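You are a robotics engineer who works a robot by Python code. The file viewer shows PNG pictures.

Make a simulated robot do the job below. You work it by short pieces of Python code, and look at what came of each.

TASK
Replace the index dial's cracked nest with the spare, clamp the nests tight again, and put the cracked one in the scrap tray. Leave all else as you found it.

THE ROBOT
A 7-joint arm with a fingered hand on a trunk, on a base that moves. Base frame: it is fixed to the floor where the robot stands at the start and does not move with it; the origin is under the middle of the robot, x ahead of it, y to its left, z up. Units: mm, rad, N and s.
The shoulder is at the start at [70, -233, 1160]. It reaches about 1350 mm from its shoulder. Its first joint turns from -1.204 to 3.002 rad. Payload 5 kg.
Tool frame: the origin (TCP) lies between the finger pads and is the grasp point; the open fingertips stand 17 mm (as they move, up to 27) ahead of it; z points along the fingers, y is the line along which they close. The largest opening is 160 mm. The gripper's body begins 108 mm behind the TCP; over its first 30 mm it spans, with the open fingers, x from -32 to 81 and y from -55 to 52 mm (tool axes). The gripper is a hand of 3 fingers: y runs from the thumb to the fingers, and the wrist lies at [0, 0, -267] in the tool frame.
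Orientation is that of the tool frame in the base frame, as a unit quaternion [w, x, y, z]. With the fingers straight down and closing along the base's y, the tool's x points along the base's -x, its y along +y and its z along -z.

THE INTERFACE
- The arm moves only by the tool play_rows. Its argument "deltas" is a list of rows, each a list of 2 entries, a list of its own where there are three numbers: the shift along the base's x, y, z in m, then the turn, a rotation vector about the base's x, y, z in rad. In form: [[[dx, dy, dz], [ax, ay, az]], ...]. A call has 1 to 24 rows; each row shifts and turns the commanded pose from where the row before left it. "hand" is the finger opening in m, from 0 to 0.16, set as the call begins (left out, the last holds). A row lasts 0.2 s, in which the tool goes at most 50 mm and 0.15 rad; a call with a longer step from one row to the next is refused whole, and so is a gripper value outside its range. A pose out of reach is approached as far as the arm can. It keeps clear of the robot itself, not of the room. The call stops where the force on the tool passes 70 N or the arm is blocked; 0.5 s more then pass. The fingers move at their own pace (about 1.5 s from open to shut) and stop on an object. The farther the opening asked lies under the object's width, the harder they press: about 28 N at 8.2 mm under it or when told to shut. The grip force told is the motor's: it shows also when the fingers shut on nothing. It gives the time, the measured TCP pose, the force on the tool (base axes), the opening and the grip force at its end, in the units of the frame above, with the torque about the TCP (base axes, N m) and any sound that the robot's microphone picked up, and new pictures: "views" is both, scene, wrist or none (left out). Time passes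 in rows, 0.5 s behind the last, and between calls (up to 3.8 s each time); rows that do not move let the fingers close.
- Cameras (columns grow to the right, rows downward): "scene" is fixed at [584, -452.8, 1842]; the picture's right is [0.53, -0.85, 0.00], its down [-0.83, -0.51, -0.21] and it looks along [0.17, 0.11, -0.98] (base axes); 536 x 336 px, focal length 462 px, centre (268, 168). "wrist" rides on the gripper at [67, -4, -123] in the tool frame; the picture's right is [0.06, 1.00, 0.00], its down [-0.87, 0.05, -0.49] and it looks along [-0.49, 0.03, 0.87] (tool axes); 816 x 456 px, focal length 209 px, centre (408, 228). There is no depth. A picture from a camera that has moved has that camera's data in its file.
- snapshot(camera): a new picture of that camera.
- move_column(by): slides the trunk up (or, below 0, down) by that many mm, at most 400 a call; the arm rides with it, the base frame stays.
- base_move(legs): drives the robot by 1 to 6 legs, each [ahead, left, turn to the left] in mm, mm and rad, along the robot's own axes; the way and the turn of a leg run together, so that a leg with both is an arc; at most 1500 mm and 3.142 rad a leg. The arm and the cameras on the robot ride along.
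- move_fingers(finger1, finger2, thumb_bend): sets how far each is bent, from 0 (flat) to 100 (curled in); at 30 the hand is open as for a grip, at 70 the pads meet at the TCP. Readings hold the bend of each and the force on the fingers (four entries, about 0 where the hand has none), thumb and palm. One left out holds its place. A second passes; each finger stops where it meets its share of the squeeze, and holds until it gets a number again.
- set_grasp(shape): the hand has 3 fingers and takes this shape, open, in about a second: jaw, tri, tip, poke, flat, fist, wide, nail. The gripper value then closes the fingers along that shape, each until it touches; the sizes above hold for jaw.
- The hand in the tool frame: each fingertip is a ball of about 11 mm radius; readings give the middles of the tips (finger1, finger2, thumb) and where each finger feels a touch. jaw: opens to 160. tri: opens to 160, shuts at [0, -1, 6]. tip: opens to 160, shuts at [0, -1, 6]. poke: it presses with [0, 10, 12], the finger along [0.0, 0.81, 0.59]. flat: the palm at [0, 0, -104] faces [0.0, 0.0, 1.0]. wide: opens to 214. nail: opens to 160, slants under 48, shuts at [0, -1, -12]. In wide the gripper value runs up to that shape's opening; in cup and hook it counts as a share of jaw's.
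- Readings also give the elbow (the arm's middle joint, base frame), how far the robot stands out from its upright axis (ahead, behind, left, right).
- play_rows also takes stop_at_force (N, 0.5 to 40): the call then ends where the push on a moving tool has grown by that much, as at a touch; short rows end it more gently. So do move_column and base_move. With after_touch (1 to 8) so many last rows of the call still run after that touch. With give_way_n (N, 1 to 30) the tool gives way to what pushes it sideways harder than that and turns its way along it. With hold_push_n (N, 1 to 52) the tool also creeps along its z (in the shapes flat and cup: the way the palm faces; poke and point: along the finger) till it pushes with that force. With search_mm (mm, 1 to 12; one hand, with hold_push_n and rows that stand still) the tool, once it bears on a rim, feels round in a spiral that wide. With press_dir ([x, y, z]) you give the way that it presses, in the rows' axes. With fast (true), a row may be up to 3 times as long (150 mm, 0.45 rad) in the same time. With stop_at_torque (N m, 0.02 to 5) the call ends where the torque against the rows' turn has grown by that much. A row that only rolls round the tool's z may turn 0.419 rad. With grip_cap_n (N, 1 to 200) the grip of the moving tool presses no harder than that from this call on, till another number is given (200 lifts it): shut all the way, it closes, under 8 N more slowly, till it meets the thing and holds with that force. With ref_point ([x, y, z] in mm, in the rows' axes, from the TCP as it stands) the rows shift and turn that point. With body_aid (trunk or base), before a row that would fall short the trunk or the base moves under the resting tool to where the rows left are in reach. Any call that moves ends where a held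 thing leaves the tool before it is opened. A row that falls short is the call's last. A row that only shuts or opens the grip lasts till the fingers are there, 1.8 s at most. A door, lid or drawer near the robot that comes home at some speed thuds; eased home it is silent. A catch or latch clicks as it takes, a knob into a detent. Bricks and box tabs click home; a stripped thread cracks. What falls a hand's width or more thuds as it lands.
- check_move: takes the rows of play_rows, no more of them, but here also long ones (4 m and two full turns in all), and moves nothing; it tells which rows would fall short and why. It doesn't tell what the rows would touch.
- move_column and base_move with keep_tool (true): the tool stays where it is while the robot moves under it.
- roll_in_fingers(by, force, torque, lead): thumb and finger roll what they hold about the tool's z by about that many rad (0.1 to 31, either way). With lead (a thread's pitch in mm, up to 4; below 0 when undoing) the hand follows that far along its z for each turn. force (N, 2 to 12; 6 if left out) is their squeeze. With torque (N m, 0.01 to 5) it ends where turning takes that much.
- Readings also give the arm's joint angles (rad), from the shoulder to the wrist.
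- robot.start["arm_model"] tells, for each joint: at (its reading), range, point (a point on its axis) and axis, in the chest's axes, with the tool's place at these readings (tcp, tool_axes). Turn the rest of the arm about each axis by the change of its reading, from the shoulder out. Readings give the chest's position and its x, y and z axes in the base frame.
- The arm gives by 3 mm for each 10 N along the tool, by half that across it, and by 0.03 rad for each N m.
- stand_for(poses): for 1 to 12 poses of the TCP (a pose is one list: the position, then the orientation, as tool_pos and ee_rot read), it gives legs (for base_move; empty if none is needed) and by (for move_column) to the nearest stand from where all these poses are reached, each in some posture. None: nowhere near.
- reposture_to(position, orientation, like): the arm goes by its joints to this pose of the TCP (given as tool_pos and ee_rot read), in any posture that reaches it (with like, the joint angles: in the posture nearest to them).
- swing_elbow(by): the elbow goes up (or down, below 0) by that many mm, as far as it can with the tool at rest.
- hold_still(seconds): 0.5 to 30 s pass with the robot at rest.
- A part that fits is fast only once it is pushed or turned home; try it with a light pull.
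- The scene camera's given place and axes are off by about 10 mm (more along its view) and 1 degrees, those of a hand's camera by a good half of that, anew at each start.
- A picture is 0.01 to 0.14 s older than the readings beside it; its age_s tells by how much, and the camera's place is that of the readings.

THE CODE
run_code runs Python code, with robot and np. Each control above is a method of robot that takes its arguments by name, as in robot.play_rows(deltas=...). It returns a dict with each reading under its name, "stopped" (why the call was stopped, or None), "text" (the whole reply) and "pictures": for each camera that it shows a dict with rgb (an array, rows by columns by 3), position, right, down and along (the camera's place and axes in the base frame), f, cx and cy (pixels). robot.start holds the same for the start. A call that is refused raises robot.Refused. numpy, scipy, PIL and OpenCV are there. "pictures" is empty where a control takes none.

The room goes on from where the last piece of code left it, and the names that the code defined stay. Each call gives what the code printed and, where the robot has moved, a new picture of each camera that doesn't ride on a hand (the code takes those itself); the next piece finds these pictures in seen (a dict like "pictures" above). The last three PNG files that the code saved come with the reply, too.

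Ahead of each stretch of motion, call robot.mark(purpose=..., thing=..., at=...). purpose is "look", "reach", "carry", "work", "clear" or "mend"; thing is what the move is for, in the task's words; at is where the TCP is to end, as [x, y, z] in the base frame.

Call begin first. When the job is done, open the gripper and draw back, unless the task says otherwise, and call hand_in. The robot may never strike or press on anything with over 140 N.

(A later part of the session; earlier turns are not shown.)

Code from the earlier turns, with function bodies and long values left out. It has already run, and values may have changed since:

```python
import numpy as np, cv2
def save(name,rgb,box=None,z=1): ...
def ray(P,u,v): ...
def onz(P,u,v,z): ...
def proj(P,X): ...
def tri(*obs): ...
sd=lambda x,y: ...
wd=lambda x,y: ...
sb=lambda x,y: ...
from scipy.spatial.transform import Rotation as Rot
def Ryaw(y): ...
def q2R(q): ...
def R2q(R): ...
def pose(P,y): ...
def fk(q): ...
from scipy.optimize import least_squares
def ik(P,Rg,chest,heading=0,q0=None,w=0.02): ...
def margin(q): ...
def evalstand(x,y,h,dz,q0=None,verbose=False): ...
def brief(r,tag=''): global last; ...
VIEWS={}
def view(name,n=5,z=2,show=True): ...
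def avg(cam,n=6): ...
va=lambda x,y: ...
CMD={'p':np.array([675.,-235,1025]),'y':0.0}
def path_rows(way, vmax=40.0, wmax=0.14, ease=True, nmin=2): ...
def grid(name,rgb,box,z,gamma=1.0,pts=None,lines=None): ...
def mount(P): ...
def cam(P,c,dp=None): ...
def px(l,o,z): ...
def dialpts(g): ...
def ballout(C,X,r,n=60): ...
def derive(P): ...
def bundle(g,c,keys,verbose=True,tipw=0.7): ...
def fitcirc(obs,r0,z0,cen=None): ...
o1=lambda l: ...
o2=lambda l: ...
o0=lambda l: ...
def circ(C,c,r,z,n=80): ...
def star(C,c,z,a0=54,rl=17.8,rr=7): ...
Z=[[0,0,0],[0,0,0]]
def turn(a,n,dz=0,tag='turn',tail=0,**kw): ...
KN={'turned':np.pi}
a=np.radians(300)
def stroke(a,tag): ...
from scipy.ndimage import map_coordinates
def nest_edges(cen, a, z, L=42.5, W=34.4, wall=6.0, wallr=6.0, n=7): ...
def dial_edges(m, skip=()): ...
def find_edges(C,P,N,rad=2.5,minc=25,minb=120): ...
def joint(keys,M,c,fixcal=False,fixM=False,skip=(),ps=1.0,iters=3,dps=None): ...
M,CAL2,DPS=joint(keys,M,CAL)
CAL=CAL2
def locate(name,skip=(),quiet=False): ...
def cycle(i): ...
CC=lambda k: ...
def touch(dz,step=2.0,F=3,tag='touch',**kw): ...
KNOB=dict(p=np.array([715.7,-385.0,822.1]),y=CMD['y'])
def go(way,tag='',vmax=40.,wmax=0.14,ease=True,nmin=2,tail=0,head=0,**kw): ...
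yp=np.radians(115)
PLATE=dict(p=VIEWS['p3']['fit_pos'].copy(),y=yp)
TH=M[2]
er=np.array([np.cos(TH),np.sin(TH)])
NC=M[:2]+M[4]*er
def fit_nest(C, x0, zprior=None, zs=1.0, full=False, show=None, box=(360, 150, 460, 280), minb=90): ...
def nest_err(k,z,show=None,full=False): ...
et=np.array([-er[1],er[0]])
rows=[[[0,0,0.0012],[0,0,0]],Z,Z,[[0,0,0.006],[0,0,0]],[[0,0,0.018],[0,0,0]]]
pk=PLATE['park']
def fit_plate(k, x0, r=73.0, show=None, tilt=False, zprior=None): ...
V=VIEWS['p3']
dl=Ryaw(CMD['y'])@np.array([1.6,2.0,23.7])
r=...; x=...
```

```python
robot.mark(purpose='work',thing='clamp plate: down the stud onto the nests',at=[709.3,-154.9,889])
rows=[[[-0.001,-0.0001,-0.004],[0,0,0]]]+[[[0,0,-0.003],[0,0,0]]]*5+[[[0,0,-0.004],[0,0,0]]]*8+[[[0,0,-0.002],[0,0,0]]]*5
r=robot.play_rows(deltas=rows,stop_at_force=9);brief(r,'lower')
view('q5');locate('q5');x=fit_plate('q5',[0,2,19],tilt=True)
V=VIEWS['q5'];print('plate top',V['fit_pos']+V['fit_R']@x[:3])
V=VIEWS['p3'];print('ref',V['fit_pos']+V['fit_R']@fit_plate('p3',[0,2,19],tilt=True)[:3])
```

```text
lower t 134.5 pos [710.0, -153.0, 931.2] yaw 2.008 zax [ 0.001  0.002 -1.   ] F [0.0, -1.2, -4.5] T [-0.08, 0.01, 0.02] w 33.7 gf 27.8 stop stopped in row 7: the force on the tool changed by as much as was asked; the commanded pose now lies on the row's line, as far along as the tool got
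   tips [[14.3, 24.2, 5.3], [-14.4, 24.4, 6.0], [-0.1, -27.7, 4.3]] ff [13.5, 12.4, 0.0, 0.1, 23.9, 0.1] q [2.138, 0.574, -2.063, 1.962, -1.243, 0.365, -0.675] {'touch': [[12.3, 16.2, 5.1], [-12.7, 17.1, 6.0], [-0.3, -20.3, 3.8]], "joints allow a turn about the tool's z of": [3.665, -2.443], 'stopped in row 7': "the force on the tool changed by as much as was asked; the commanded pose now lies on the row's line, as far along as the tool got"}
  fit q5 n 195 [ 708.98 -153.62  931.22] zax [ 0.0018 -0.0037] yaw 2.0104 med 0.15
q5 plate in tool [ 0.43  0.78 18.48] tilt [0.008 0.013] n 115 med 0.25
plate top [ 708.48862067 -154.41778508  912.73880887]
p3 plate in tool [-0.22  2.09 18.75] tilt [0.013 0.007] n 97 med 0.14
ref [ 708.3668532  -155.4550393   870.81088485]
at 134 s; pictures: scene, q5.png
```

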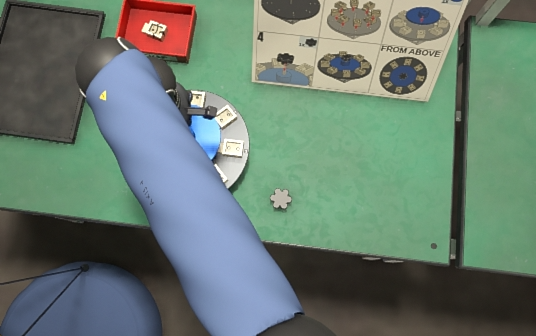

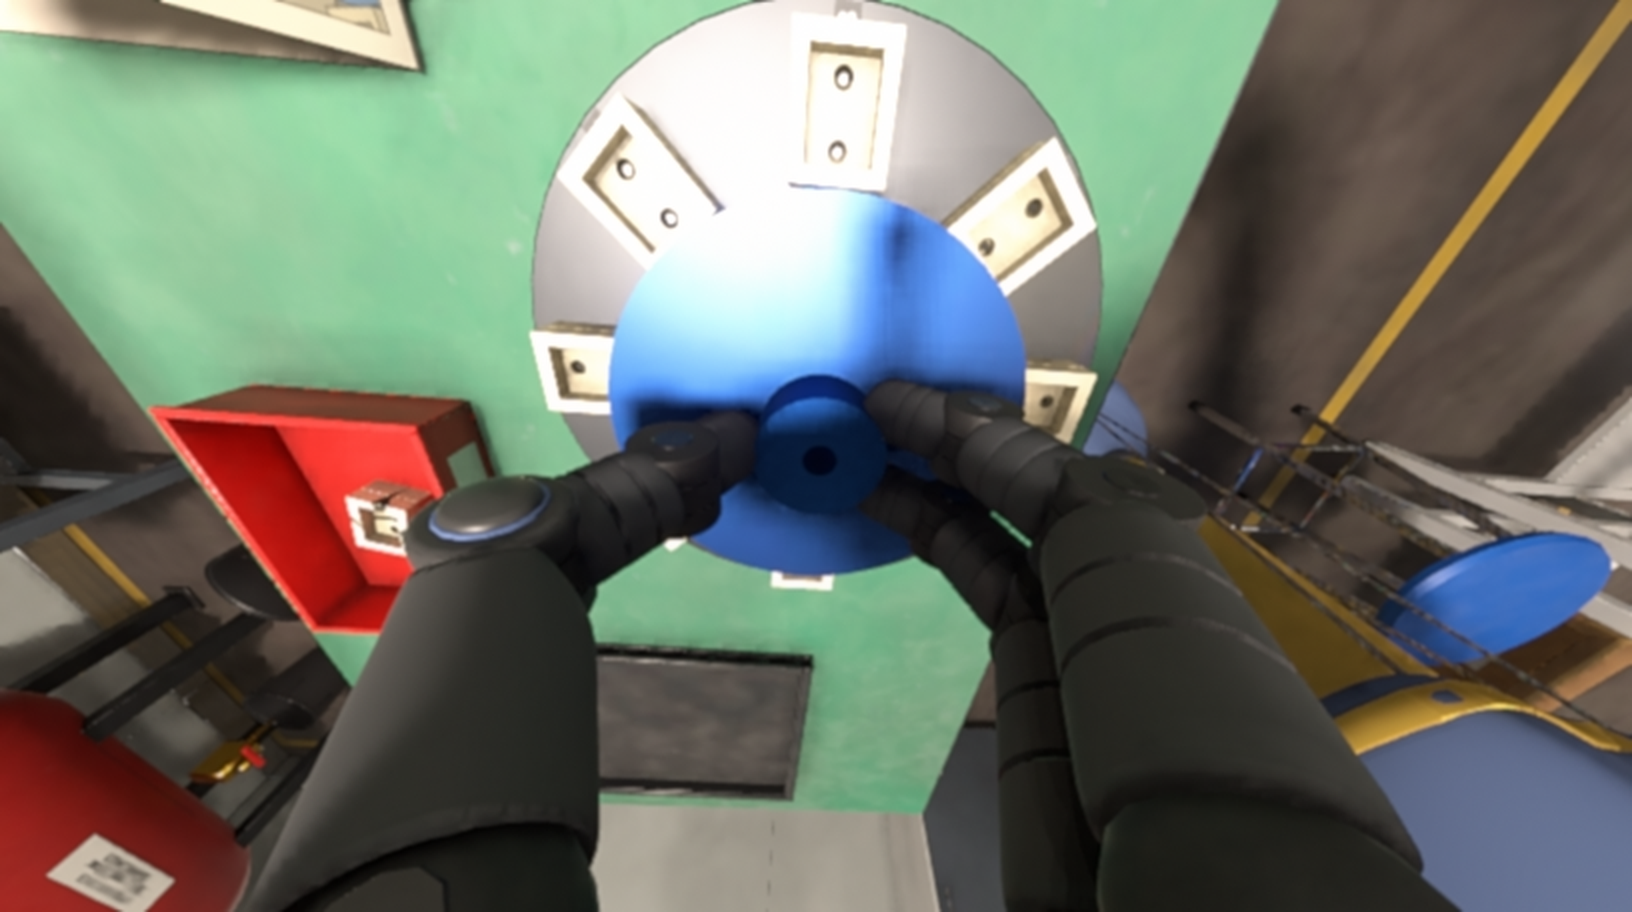

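```python
rows=[[[0,-0.0011,0],[0,0,0]]]+[[[0,0,-0.002],[0,0,0]]]*4+[[[0,0,-0.004],[0,0,0]]]*7+[[[0,0,-0.002],[0,0,0]]]*5
r=robot.play_rows(deltas=rows,stop_at_force=10);brief(r,'lower')
view('q6');locate('q6');x=fit_plate('q6',[0,2,19],tilt=True)
V=VIEWS['q6'];print('plate top',V['fit_pos']+V['fit_R']@x[:3])
```

```text
lower t 138.1 pos [709.0, -154.3, 888.7] yaw 2.008 zax [ 0.001  0.002 -1.   ] F [0.6, -3.2, 3.7] T [-0.03, 0.03, 0.07] w 33.1 gf 27.9 stop None
   tips [[14.3, 24.2, 5.3], [-15.1, 23.8, 5.8], [-0.3, -29.6, 3.9]] ff [13.9, 13.0, 0.1, 0.0, 24.5, 0.1] q [2.077, 0.578, -2.075, 1.969, -1.216, 0.3, -0.668] {'touch': [[12.1, 17.2, 5.4], [-12.8, 16.1, 6.2], [0.7, -19.8, 3.8]], "joints allow a turn about the tool's z of": [3.665, -2.443]}
  fit q6 n 288 [ 708.17 -154.98  888.35] zax [ 0.0007 -0.003 ] yaw 2.0112 med 0.12
q6 plate in tool [ 0.32  0.77 17.69] tilt [0.01  0.004] n 104 med 0.14
plate top [ 707.62108943 -155.65680813  870.66034867]
at 138 s; pictures: scene, q6.png
```

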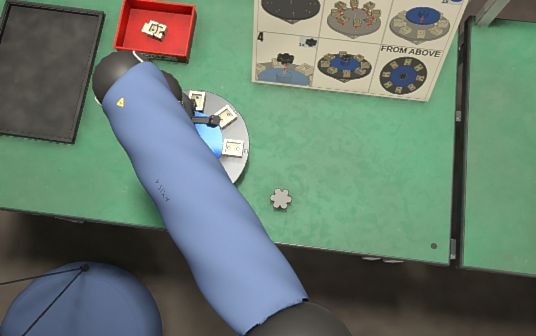

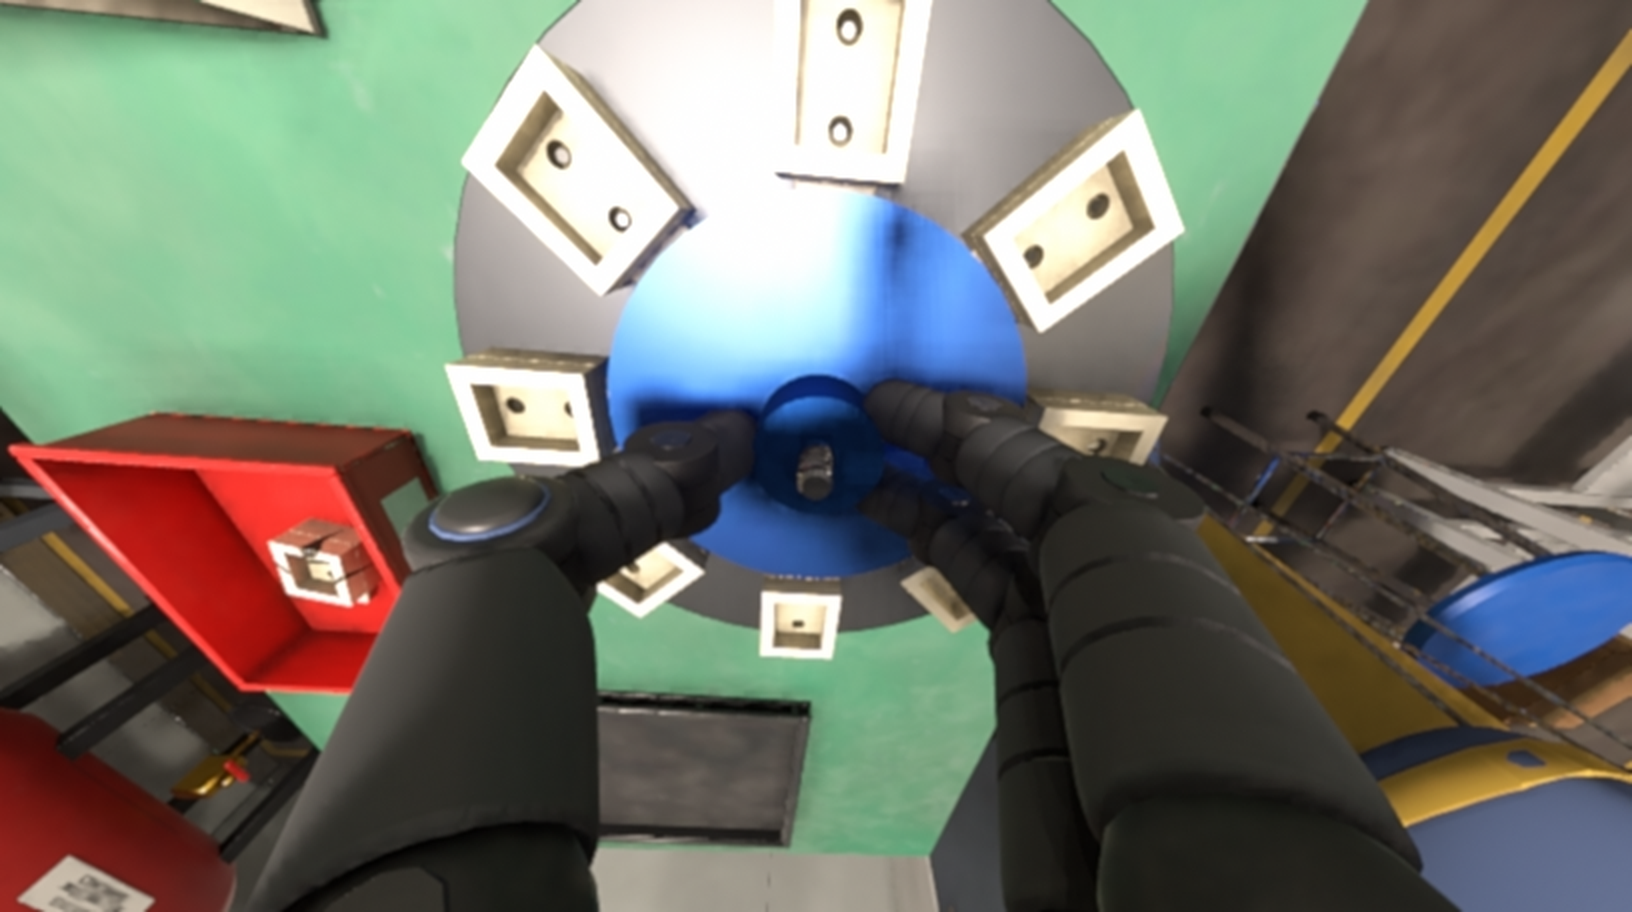

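```python
CMD['p']=np.array([708.6,-154.7,886.0]);CMD['y']=yp
robot.mark(purpose='clear',thing='clamp plate',at=[708.6,-154.7,935])
rows=[[[0,0,0.003],[0,0,0]],Z,Z,[[0,0,0.010],[0,0,0]],[[0,0,0.028],[0,0,0]]]
r=robot.play_rows(deltas=rows,hand=0.064);CMD['p'][2]+=41;brief(r,'release')
view('q7',3,show=False);locate('q7');x=fit_plate('q7',[0,0,55],tilt=True);V=VIEWS['q7'];print('plate top',V['fit_pos']+V['fit_R']@x[:3])
kp=KNOB['p']
robot.mark(purpose='reach',thing='star knob',at=[float(v) for v in kp])
r=go([([709,-185,942],np.radians(122)),([714,-335,925],np.radians(158)),([715.5,-380,880],np.radians(171)),([kp[0],kp[1],850],KNOB['y'])],'to knob',vmax=34,tail=1)
view('r1');print(derive(VIEWS['r1'])['tool_pos'])
```

```text
release t 139.7 pos [708.4, -154.4, 926.2] yaw 2.008 zax [-0.001  0.003 -1.   ] F [0.0, -0.2, -0.6] T [0.05, 0.02, 0.01] w 64.3 gf 0.1 stop None
   tips [[14.9, 42.0, 6.3], [-15.2, 42.0, 5.6], [0.1, -44.4, 5.2]] ff [0.0, 0.0, 0.0, 0.0, 0.0, 0.0] q [2.128, 0.581, -2.061, 1.965, -1.241, 0.354, -0.675] {"joints allow a turn about the tool's z of": [3.665, -2.443]}
  fit q7 n 301 [ 707.51 -154.93  926.41] zax [ 0.0011 -0.0018] yaw 2.0106 med 0.16
q7 plate in tool [ 0.5   0.11 55.12] tilt [0.01 0.01] n 112 med 0.15
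plate top [ 707.6784809  -155.52996455  871.28727693]
to knob t 142.6 pos [716.1, -385.0, 849.0] yaw 3.034 zax [-0.002  0.002 -1.   ] F [1.0, 0.5, 0.2] T [0.02, 0.0, 0.04] w 64.3 gf 0.0 stop None
   tips [[14.9, 42.0, 6.3], [-15.2, 42.0, 5.6], [0.1, -44.4, 5.2]] ff [0.0, 0.1, 0.0, 0.1, 0.0, 0.0] q [2.15, 0.88, -2.283, 1.915, -1.223, 0.25, -2.086] {"joints allow a turn about the tool's z of": [5.061, -0.873]}
[ 717.06155599 -384.68314022  849.07519003]
at 143 s; pictures: scene, r1.png
```

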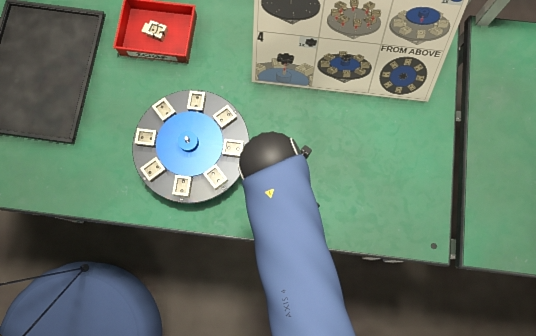

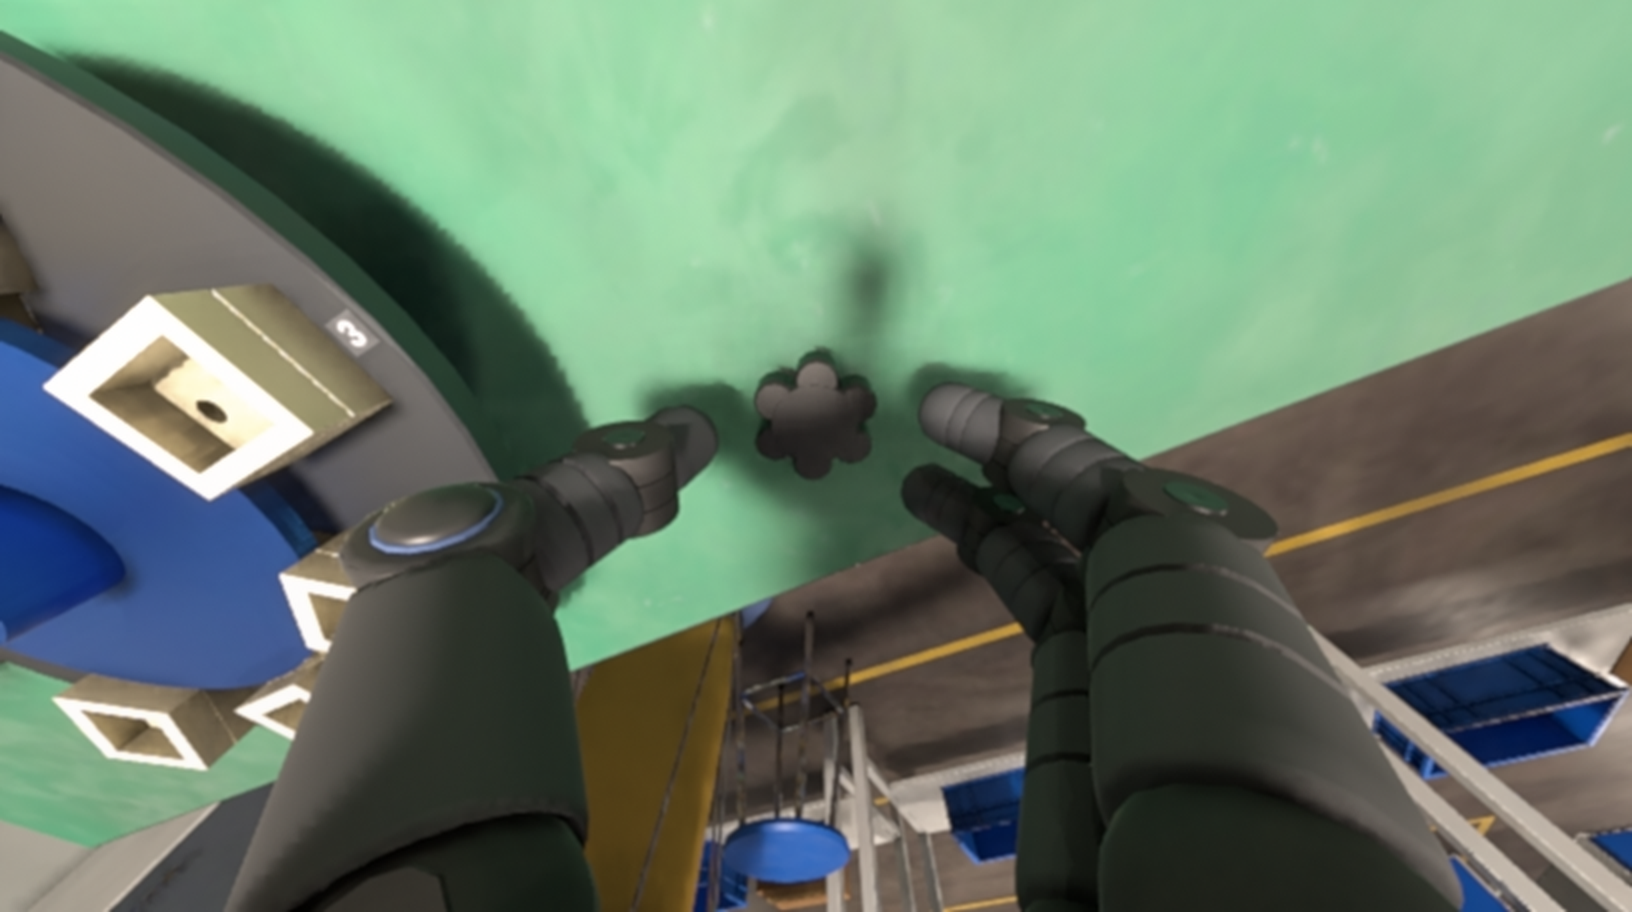

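```python
def fit_knob(k,x0,show=None,zs=0.5,rl=17.6,rr=6.8):
    V=VIEWS[k];C=cam(dict(R=np.eye(3),tool_pos=np.zeros(3),rgb=V['rgb']),CAL);rgb=np.sqrt(np.clip(V['rgb'],0,255))*16
    def pts(x,dr=0):
        P=[];N=[]
        for j in range(6):
            a0=x[3]+j*np.pi/3
            for b in np.radians(np.arange(-60,61,12)):
                n=np.array([np.cos(a0+b),np.sin(a0+b),0]);P.append(x[:3]+rl*np.array([np.cos(a0),np.sin(a0),0])+(x[4]+dr)*n);N.append(n)
        return np.array(P),np.array(N)
    x=np.r_[x0,0,rr]
    for it in range(4):
        rad=[4,2.5,1.5,1.5][it];P,N=pts(x)
        vis=((C['position']-P)*N).sum(1)<5
        uv=proj(C,P);n=proj(C,pts(x,.5)[0])-uv;n/=np.linalg.norm(n,axis=1)[:,None]
        s=np.arange(-rad-2,rad+2.01,.25);Q=uv[:,None]+s[None,:,None]*n[:,None]
        I=np.stack([map_coordinates(rgb[...,c],[Q[...,1]-.5,Q[...,0]-.5],order=3,mode='nearest') for c in range(3)],-1)
        g=np.linalg.norm(I[:,:-4]-I[:,4:],axis=2);sg=s[2:-2];g[:,np.abs(sg)>rad]=-1e3
        j=np.clip(g.argmax(1),1,g.shape[1]-2);i=np.arange(len(P));a_,b,c_=g[i,j-1],g[i,j],g[i,j+1]
        off=sg[j]+.25*np.clip(.5*(a_-c_)/(a_-2*b+c_-1e-9),-1,1)
        ok=(a_>-100)&(c_>-100)&(b>12)&vis;q=uv+off[:,None]*n
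        f=lambda x:np.r_[(((q-proj(C,pts(x)[0]))*n).sum(1)/.3)[ok],(x[2]-x0[2])/zs,(x[4]-rr)/.1]
        so=least_squares(f,x,loss='soft_l1',x_scale='jac');x=so.x
    if show: grid(show,V['rgb'],(360,160,460,275),9,0.6,pts=proj(C,pts(x)[0])[ok])
    print(k,'knob in tool',x[:3].round(2),'ang',np.degrees(x[3]).round(1),'rr',x[4].round(2),'n',ok.sum(),'med',(np.median(np.abs(so.fun))*.3).round(2))
    return x
for k in('v3','v4','v6','s4','s5','k1','k2','k3'): fit_knob(k,[0,0,0.])
xk=fit_knob('r1',[0,0,27.],show='a.png')
```

```text
v3 knob in tool [-1.2   0.69 -0.17] ang -0.8 rr 6.99 n 41 med 0.21
v4 knob in tool [-0.77  0.59 -0.4 ] ang -0.9 rr 7.25 n 39 med 0.26
v6 knob in tool [-1.21 -0.26  0.09] ang -0.2 rr 6.95 n 39 med 0.27
s4 knob in tool [-0.9   0.05 -0.77] ang -0.9 rr 7.36 n 40 med 0.22
s5 knob in tool [ 0.09  0.01 -1.43] ang -1.5 rr 7.31 n 38 med 0.15
k1 knob in tool [-0.91  0.5  -0.32] ang -0.7 rr 7.44 n 39 med 0.17
k2 knob in tool [-1.36  0.33 -0.33] ang -1.3 rr 7.18 n 40 med 0.3
k3 knob in tool [-1.4  -0.4  -0.42] ang -1.1 rr 7.46 n 39 med 0.37
r1 knob in tool [-1.53 -0.29 26.76] ang -1.7 rr 7.43 n 41 med 0.14
at 143 s; pictures: a.png
```

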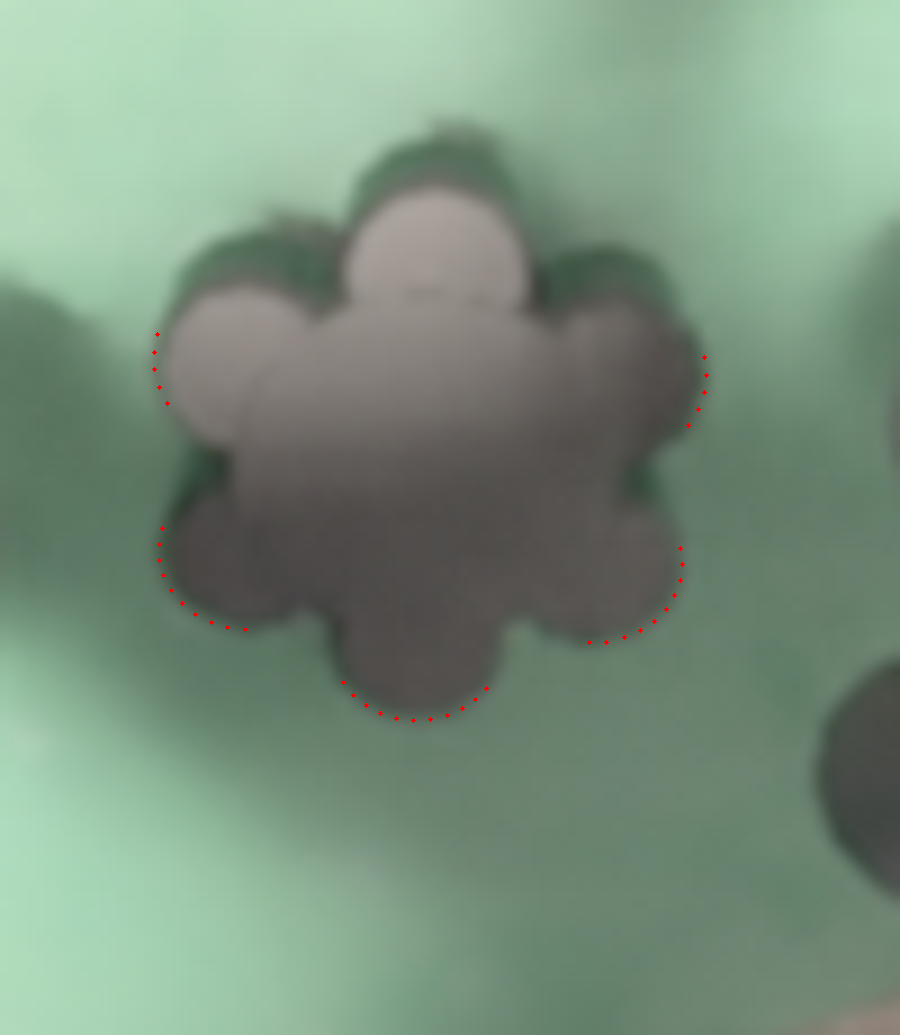

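```python
dl=Ryaw(CMD['y'])@np.array([-0.5,-0.4,27.3])
r=go([(CMD['p']+dl,CMD['y'])],'down',vmax=12)
view('r2',3,show=False);x=fit_knob('r2',[0,0,0.])
if np.abs(x[:2]-[-0.9,0.2]).max()<1.8:
    r=robot.play_rows(deltas=[Z],hand=0.0);brief(r,'grip')
    view('r3',3,show=False);x=fit_knob('r3',[0,0,0.])
    assert 34<r['width']<41
    robot.mark(purpose='carry',thing='star knob: back onto the stud',at=[708.5,-155.2,921])
    p=CMD['p'].copy()
    r=go([(p+[0,3,55],np.radians(177)),([713,-325,938],np.radians(192)),([709,-180,955],np.radians(228)),([708.5,-155.2,938],np.radians(234))],'carry',vmax=34,tail=2)
    view('r4');locate('r4');x=fit_knob('r4',[0,0,0.])
```

```text
down t 143.7 pos [714.5, -384.3, 822.3] yaw 3.034 zax [-0.002  0.    -1.   ] F [-0.5, -0.2, 0.0] T [0.01, -0.03, 0.01] w 64.3 gf 0.1 stop None
   tips [[14.9, 42.0, 6.3], [-15.2, 42.0, 5.6], [0.1, -44.4, 5.2]] ff [0.0, 0.0, 0.1, 0.0, 0.0, 0.0] q [2.11, 0.881, -2.285, 1.916, -1.197, 0.215, -2.079] {"joints allow a turn about the tool's z of": [5.061, -0.873]}
r2 knob in tool [ 1.06  0.61 -0.81] ang -2.0 rr 7.22 n 37 med 0.27
at 144 s; pictures: scene
```

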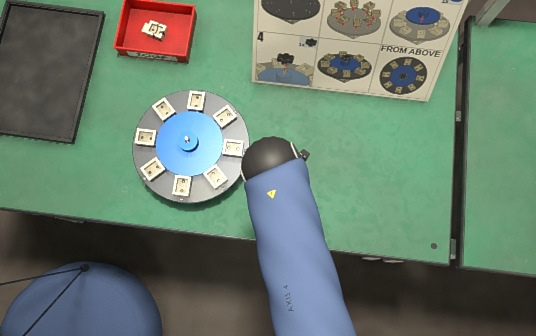

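```python
dl=Ryaw(CMD['y'])@np.array([1.4,0.3,0])
r=robot.play_rows(deltas=[[list(dl/1000),[0,0,0]],Z,Z,Z,Z],hand=0.0);CMD['p']+=dl;brief(r,'grip')
view('r3',3,show=False);x=fit_knob('r3',[0,0,0.])
assert 34<r['width']<41
robot.mark(purpose='carry',thing='star knob: back onto the stud',at=[708.5,-155.2,921])
p=CMD['p'].copy()
r=go([(p+[0,3,55],np.radians(177)),([713,-325,938],np.radians(192)),([709,-180,955],np.radians(228)),([708.5,-155.2,938],np.radians(234))],'carry',vmax=34,tail=2)
view('r4');locate('r4');x=fit_knob('r4',[0,0,0.])
```

```text
grip t 145.2 pos [716.1, -383.6, 823.5] yaw 3.034 zax [-0.002  0.002 -1.   ] F [0.7, 0.1, -0.4] T [0.0, 0.02, 0.0] w 39.9 gf 28.5 stop None
   tips [[14.0, 30.5, 5.7], [-14.8, 30.8, 6.4], [0.1, -28.7, 3.9]] ff [3.5, 3.8, 0.1, 0.1, 7.0, 0.0] q [2.108, 0.881, -2.285, 1.911, -1.197, 0.216, -2.082] {'mean force': [-0.17, -0.07, 0.09], 'touch': [[12.5, 22.3, 6.7], [-11.6, 22.9, 5.8], [2.1, -19.2, 3.5]], "joints allow a turn about the tool's z of": [5.061, -0.873]}
r3 knob in tool [-1.73  1.18 -0.73] ang -1.5 rr 7.09 n 40 med 0.25
carry t 148.1 pos [709.0, -154.3, 936.3] yaw -2.202 zax [-0.002 -0.001 -1.   ] F [-0.7, 0.2, -0.5] T [0.02, 0.01, 0.01] w 38.5 gf 28.1 stop None
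   tips [[14.9, 30.0, 5.1], [-15.3, 29.6, 4.9], [-0.5, -27.4, 3.1]] ff [12.7, 12.5, 0.0, 0.0, 25.4, 0.1] q [2.197, 0.548, -2.143, 1.967, -1.171, 0.396, -2.735] {'mean force': [-0.05, 0.29, -0.99], 'touch': [[13.5, 22.9, 5.7], [-12.4, 23.4, 5.9], [0.8, -20.2, 4.2]], "joints allow a turn about the tool's z of": [5.76, -0.349]}
  fit r4 n 281 [ 709.1  -153.14  936.6 ] zax [0.0021 0.0005] yaw -2.1999 med 0.12
r4 knob in tool [ 0.14  1.15 -3.21] ang -1.4 rr 7.06 n 37 med 0.21
at 148 s; pictures: scene, r4.png
```

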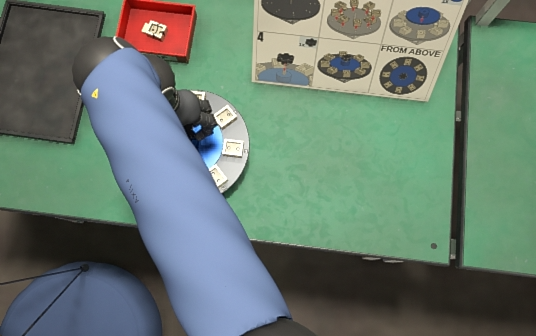

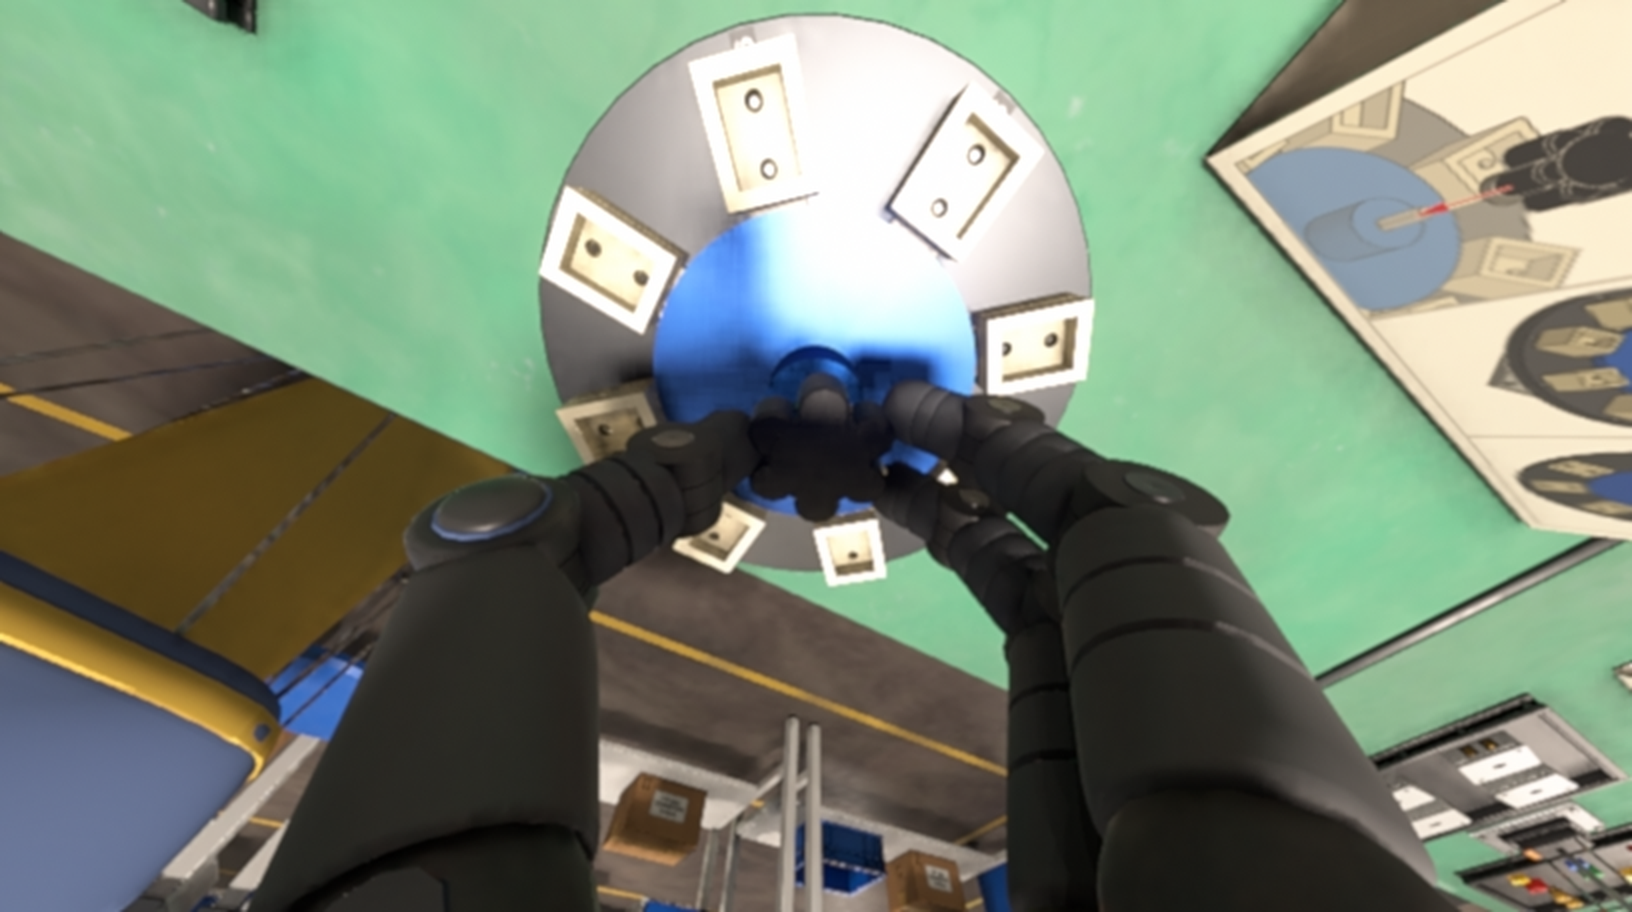

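```python
def knob_err(k):
    x=fit_knob(k,[0,0,-0.7],zs=0.02);V=VIEWS[k]
    e=(V['fit_pos']+V['fit_R']@np.r_[x[:2],20])[:2]-M[:2];print('   axis err',e.round(2),'in tool',(e@V['fit_R'][:2,:2]).round(2));return e
for k in('v4','v5','v6','v7','v10'): locate(k,quiet=True)
for k in('v4','v5','v6','v7','v10','s3','s4','s5','r4'): knob_err(k)
im=np.concatenate([VIEWS['s5']['rgb'][160:275,350:470],VIEWS['r4']['rgb'][160:275,350:470]],1);grid('a.png',im,(0,0,240,115),7,0.5)
```

```text
v4 knob in tool [-0.6   0.58 -0.7 ] ang -0.9 rr 7.2 n 39 med 0.23
   axis err [0.2  0.03] in tool [-0.05  0.2 ]
v5 knob in tool [-0.42  0.4  -0.7 ] ang -0.4 rr 7.25 n 38 med 0.19
   axis err [0.27 0.21] in tool [0.04 0.34]
v6 knob in tool [-0.72 -0.3  -0.7 ] ang -0.2 rr 6.84 n 39 med 0.28
   axis err [0.02 0.15] in tool [-0.13 -0.08]
v7 knob in tool [-0.36 -0.48 -0.7 ] ang 0.7 rr 7.1 n 37 med 0.22
   axis err [-0.01  0.02] in tool [ 0.02 -0.02]
v10 knob in tool [-0.59 -0.29 -0.7 ] ang 0.1 rr 7.3 n 38 med 0.19
   axis err [-0.19 -0.32] in tool [-0.37  0.04]
s3 knob in tool [-1.25 -0.16 -0.7 ] ang 0.2 rr 7.45 n 39 med 0.12
   axis err [-0.35 -0.53] in tool [-0.63  0.03]
s4 knob in tool [-0.94  0.05 -0.7 ] ang -0.9 rr 7.38 n 40 med 0.2
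   axis err [-0.74 -0.68] in tool [-0.99 -0.19]
s5 knob in tool [-0.33  0.05 -0.7 ] ang -1.5 rr 7.43 n 39 med 0.14
   axis err [-0.5  -0.34] in tool [-0.57 -0.2 ]
r4 knob in tool [-1.28  1.27 -0.7 ] ang -1.4 rr 7.51 n 36 med 0.18
   axis err [0.88 0.27] in tool [0.74 0.56]
at 148 s; pictures: a.png
```

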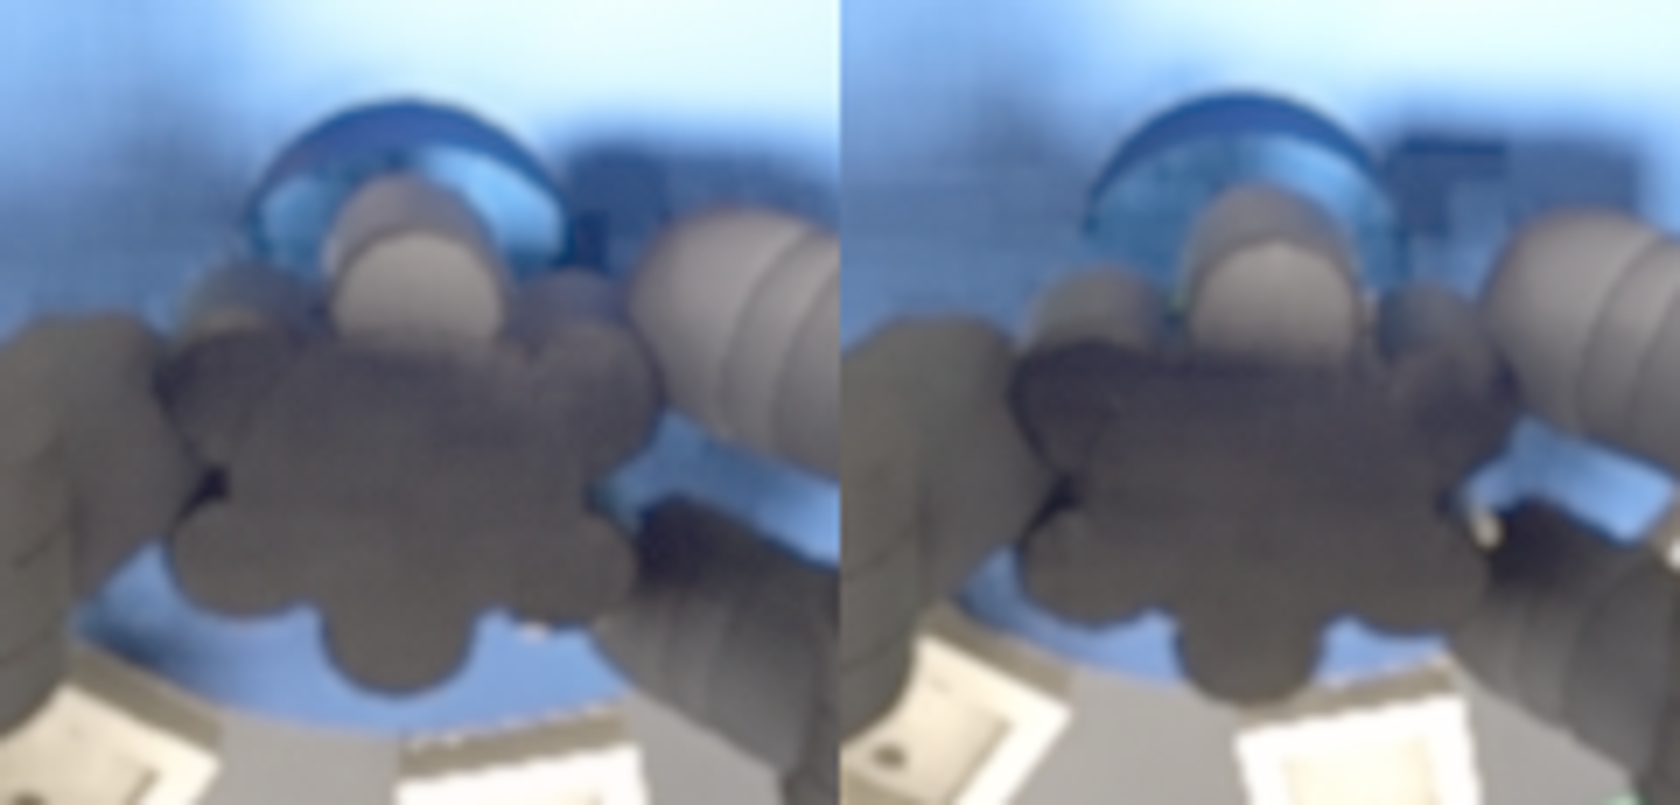

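```python
robot.mark(purpose='work',thing='star knob: start it on the stud',at=[708,-155,920])
r=go([(CMD['p']+[-1.2,-0.5,-3.5],CMD['y'])],'align',vmax=5,ease=False,tail=1)
view('r5',show=False);locate('r5')
def knob_err(k,z=-2.0):
    x=fit_knob(k,[0,0,z],zs=0.02);V=VIEWS[k]
    e=(V['fit_pos']+V['fit_R']@np.r_[x[:2],20])[:2]-M[:2];print('   axis err',e.round(2),'in tool',(e@V['fit_R'][:2,:2]).round(2));return e
e=knob_err('r5')
```

```text
align t 148.7 pos [707.8, -155.2, 932.1] yaw -2.204 zax [-0.002 -0.001 -1.   ] F [0.4, -0.2, -0.1] T [0.01, -0.03, -0.01] w 38.5 gf 27.7 stop None
   tips [[14.9, 30.0, 5.1], [-15.3, 29.6, 4.9], [-0.5, -27.4, 3.1]] ff [12.9, 12.6, 0.0, 0.0, 25.4, 0.1] q [2.192, 0.552, -2.145, 1.97, -1.169, 0.391, -2.733] {'touch': [[11.8, 22.6, 5.3], [-11.6, 22.4, 5.8], [1.5, -20.0, 4.5]], "joints allow a turn about the tool's z of": [5.76, -0.349]}
  fit r5 n 289 [ 707.86 -154.02  933.51] zax [0.0028 0.0013] yaw -2.2004 med 0.11
r5 knob in tool [-0.58  1.2  -2.  ] ang -1.2 rr 7.27 n 38 med 0.26
   axis err [0.02 0.01] in tool [0.02 0.01]
at 149 s; pictures: scene
```

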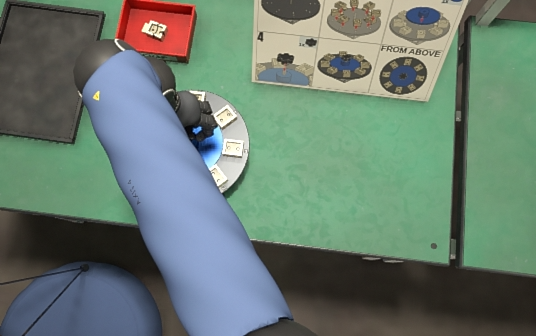

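```python
r=touch(-18,1.5,4)
view('r6',show=False);locate('r6');e=knob_err('r6')
im=np.concatenate([VIEWS['s5']['rgb'][160:275,350:470],VIEWS['r6']['rgb'][160:275,350:470]],1);grid('a.png',im,(0,0,240,115),7,0.5)
```

```text
touch t 151.7 pos [708.5, -154.8, 918.7] yaw -2.205 zax [ 0.004 -0.003 -1.   ] F [-2.2, -0.4, -0.9] T [-0.06, -0.08, 0.02] w 38.4 gf 27.8 stop stopped in row 12: the force on the tool changed by as much as was asked; the commanded pose now lies on the row's line, as far along as the tool got
   tips [[14.9, 30.0, 5.1], [-15.3, 29.6, 4.9], [-0.5, -27.4, 3.1]] ff [12.8, 12.8, 0.0, 0.0, 27.7, 0.1] q [2.175, 0.552, -2.149, 1.974, -1.162, 0.367, -2.728] {'touch': [[12.4, 22.6, 5.9], [-12.1, 23.2, 6.5], [0.8, -21.8, 4.1]], "joints allow a turn about the tool's z of": [5.76, -0.349], 'stopped in row 12': "the force on the tool changed by as much as was asked; the commanded pose now lies on the row's line, as far along as the tool got"}
  fit r6 n 296 [ 707.7  -154.6   919.29] zax [ 0.0052 -0.001 ] yaw -2.2005 med 0.11
r6 knob in tool [-0.33  1.   -2.  ] ang -1.0 rr 7.39 n 38 med 0.16
   axis err [-0.11 -0.3 ] in tool [-0.31  0.08]
at 152 s; pictures: scene, a.png
```

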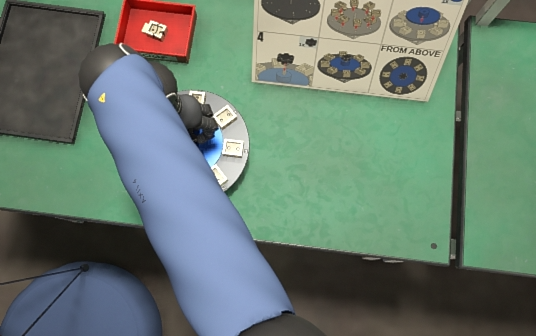

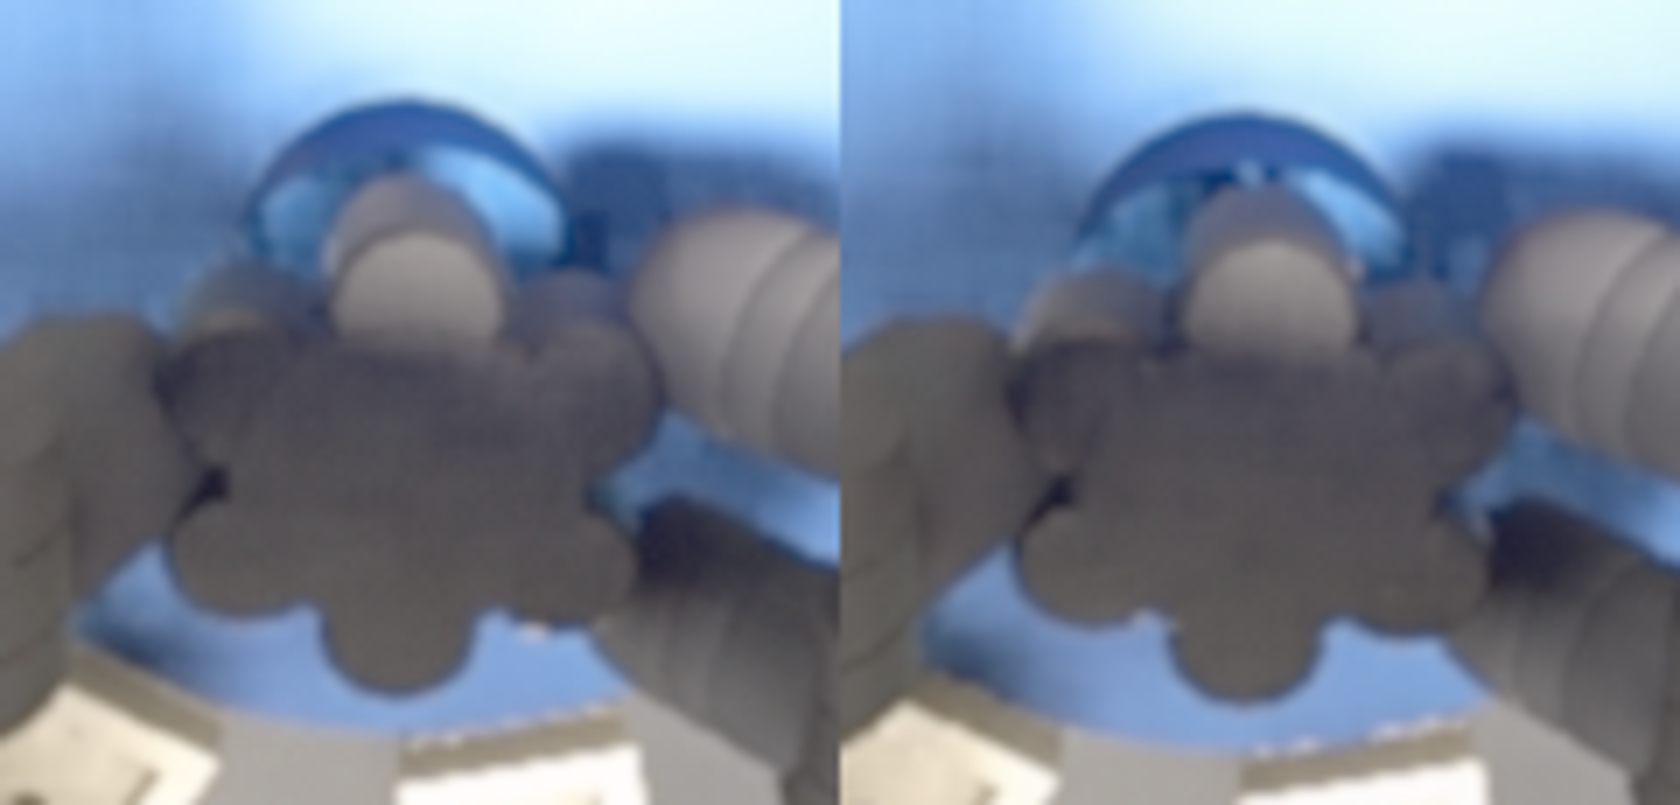

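```python
robot.mark(purpose='work',thing='star knob: screw it down',at=[708.5,-155.2,915])
KN['in']=0.0
def cw(ang,tag,off=None,tq=0.35,n=13,push=3):
    kw={}
    if off is not None: kw['ref_point']=[float(v) for v in Ryaw(CMD['y'])@np.r_[off,0]]
    y0=CMD['y']
    rows=[Z]+[[[0,0,0],[0,0,-ang/n]] for _ in range(n)]
    r=robot.play_rows(deltas=rows,hold_push_n=push,stop_at_torque=tq,**kw);brief(r,tag)
    R=q2R(r['ee_rot']);yw=np.arctan2(-R[1,0],-R[0,0])
    if r['stopped']:
        done=(y0-yw+0.05)%(2*np.pi)-0.05;print('STOPPED after',np.degrees(done))
    else: done=ang
    CMD['y']=y0-done;KN['in']+=done
    return r
r=cw(a,'in1',off=[-0.2,1.0])
view('i1',3,show=False);locate('i1');knob_err('i1')
grid('a.png',VIEWS['i1']['rgb'],(240,0,580,320),4,0.6)
```

```text
in1 t 156.6 pos [708.9, -157.1, 917.4] yaw -1.155 zax [ 0.001  0.004 -1.   ] F [2.2, -0.3, 1.8] T [-0.01, -0.05, 0.03] w 37.9 gf 27.4 stop None
   tips [[14.9, 30.0, 5.1], [-15.3, 29.6, 4.9], [-0.5, -27.4, 3.1]] ff [14.1, 14.3, 0.0, 0.1, 27.2, 0.0] q [1.902, 0.644, -1.759, 1.946, -1.484, 0.246, 2.443] {'touch': [[12.5, 22.9, 6.1], [-12.9, 23.0, 6.4], [0.8, -20.9, 3.9]], "joints allow a turn about the tool's z of": [0.524, -5.585]}
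  fit i1 n 266 [ 707.75 -155.61  917.94] zax [-0.0006  0.0077] yaw -1.1371 med 0.13
i1 knob in tool [-0.16  1.1  -2.  ] ang -2.3 rr 7.41 n 40 med 0.31
   axis err [0.28 0.04] in tool [-0.08  0.27]
at 157 s; pictures: scene, a.png
```

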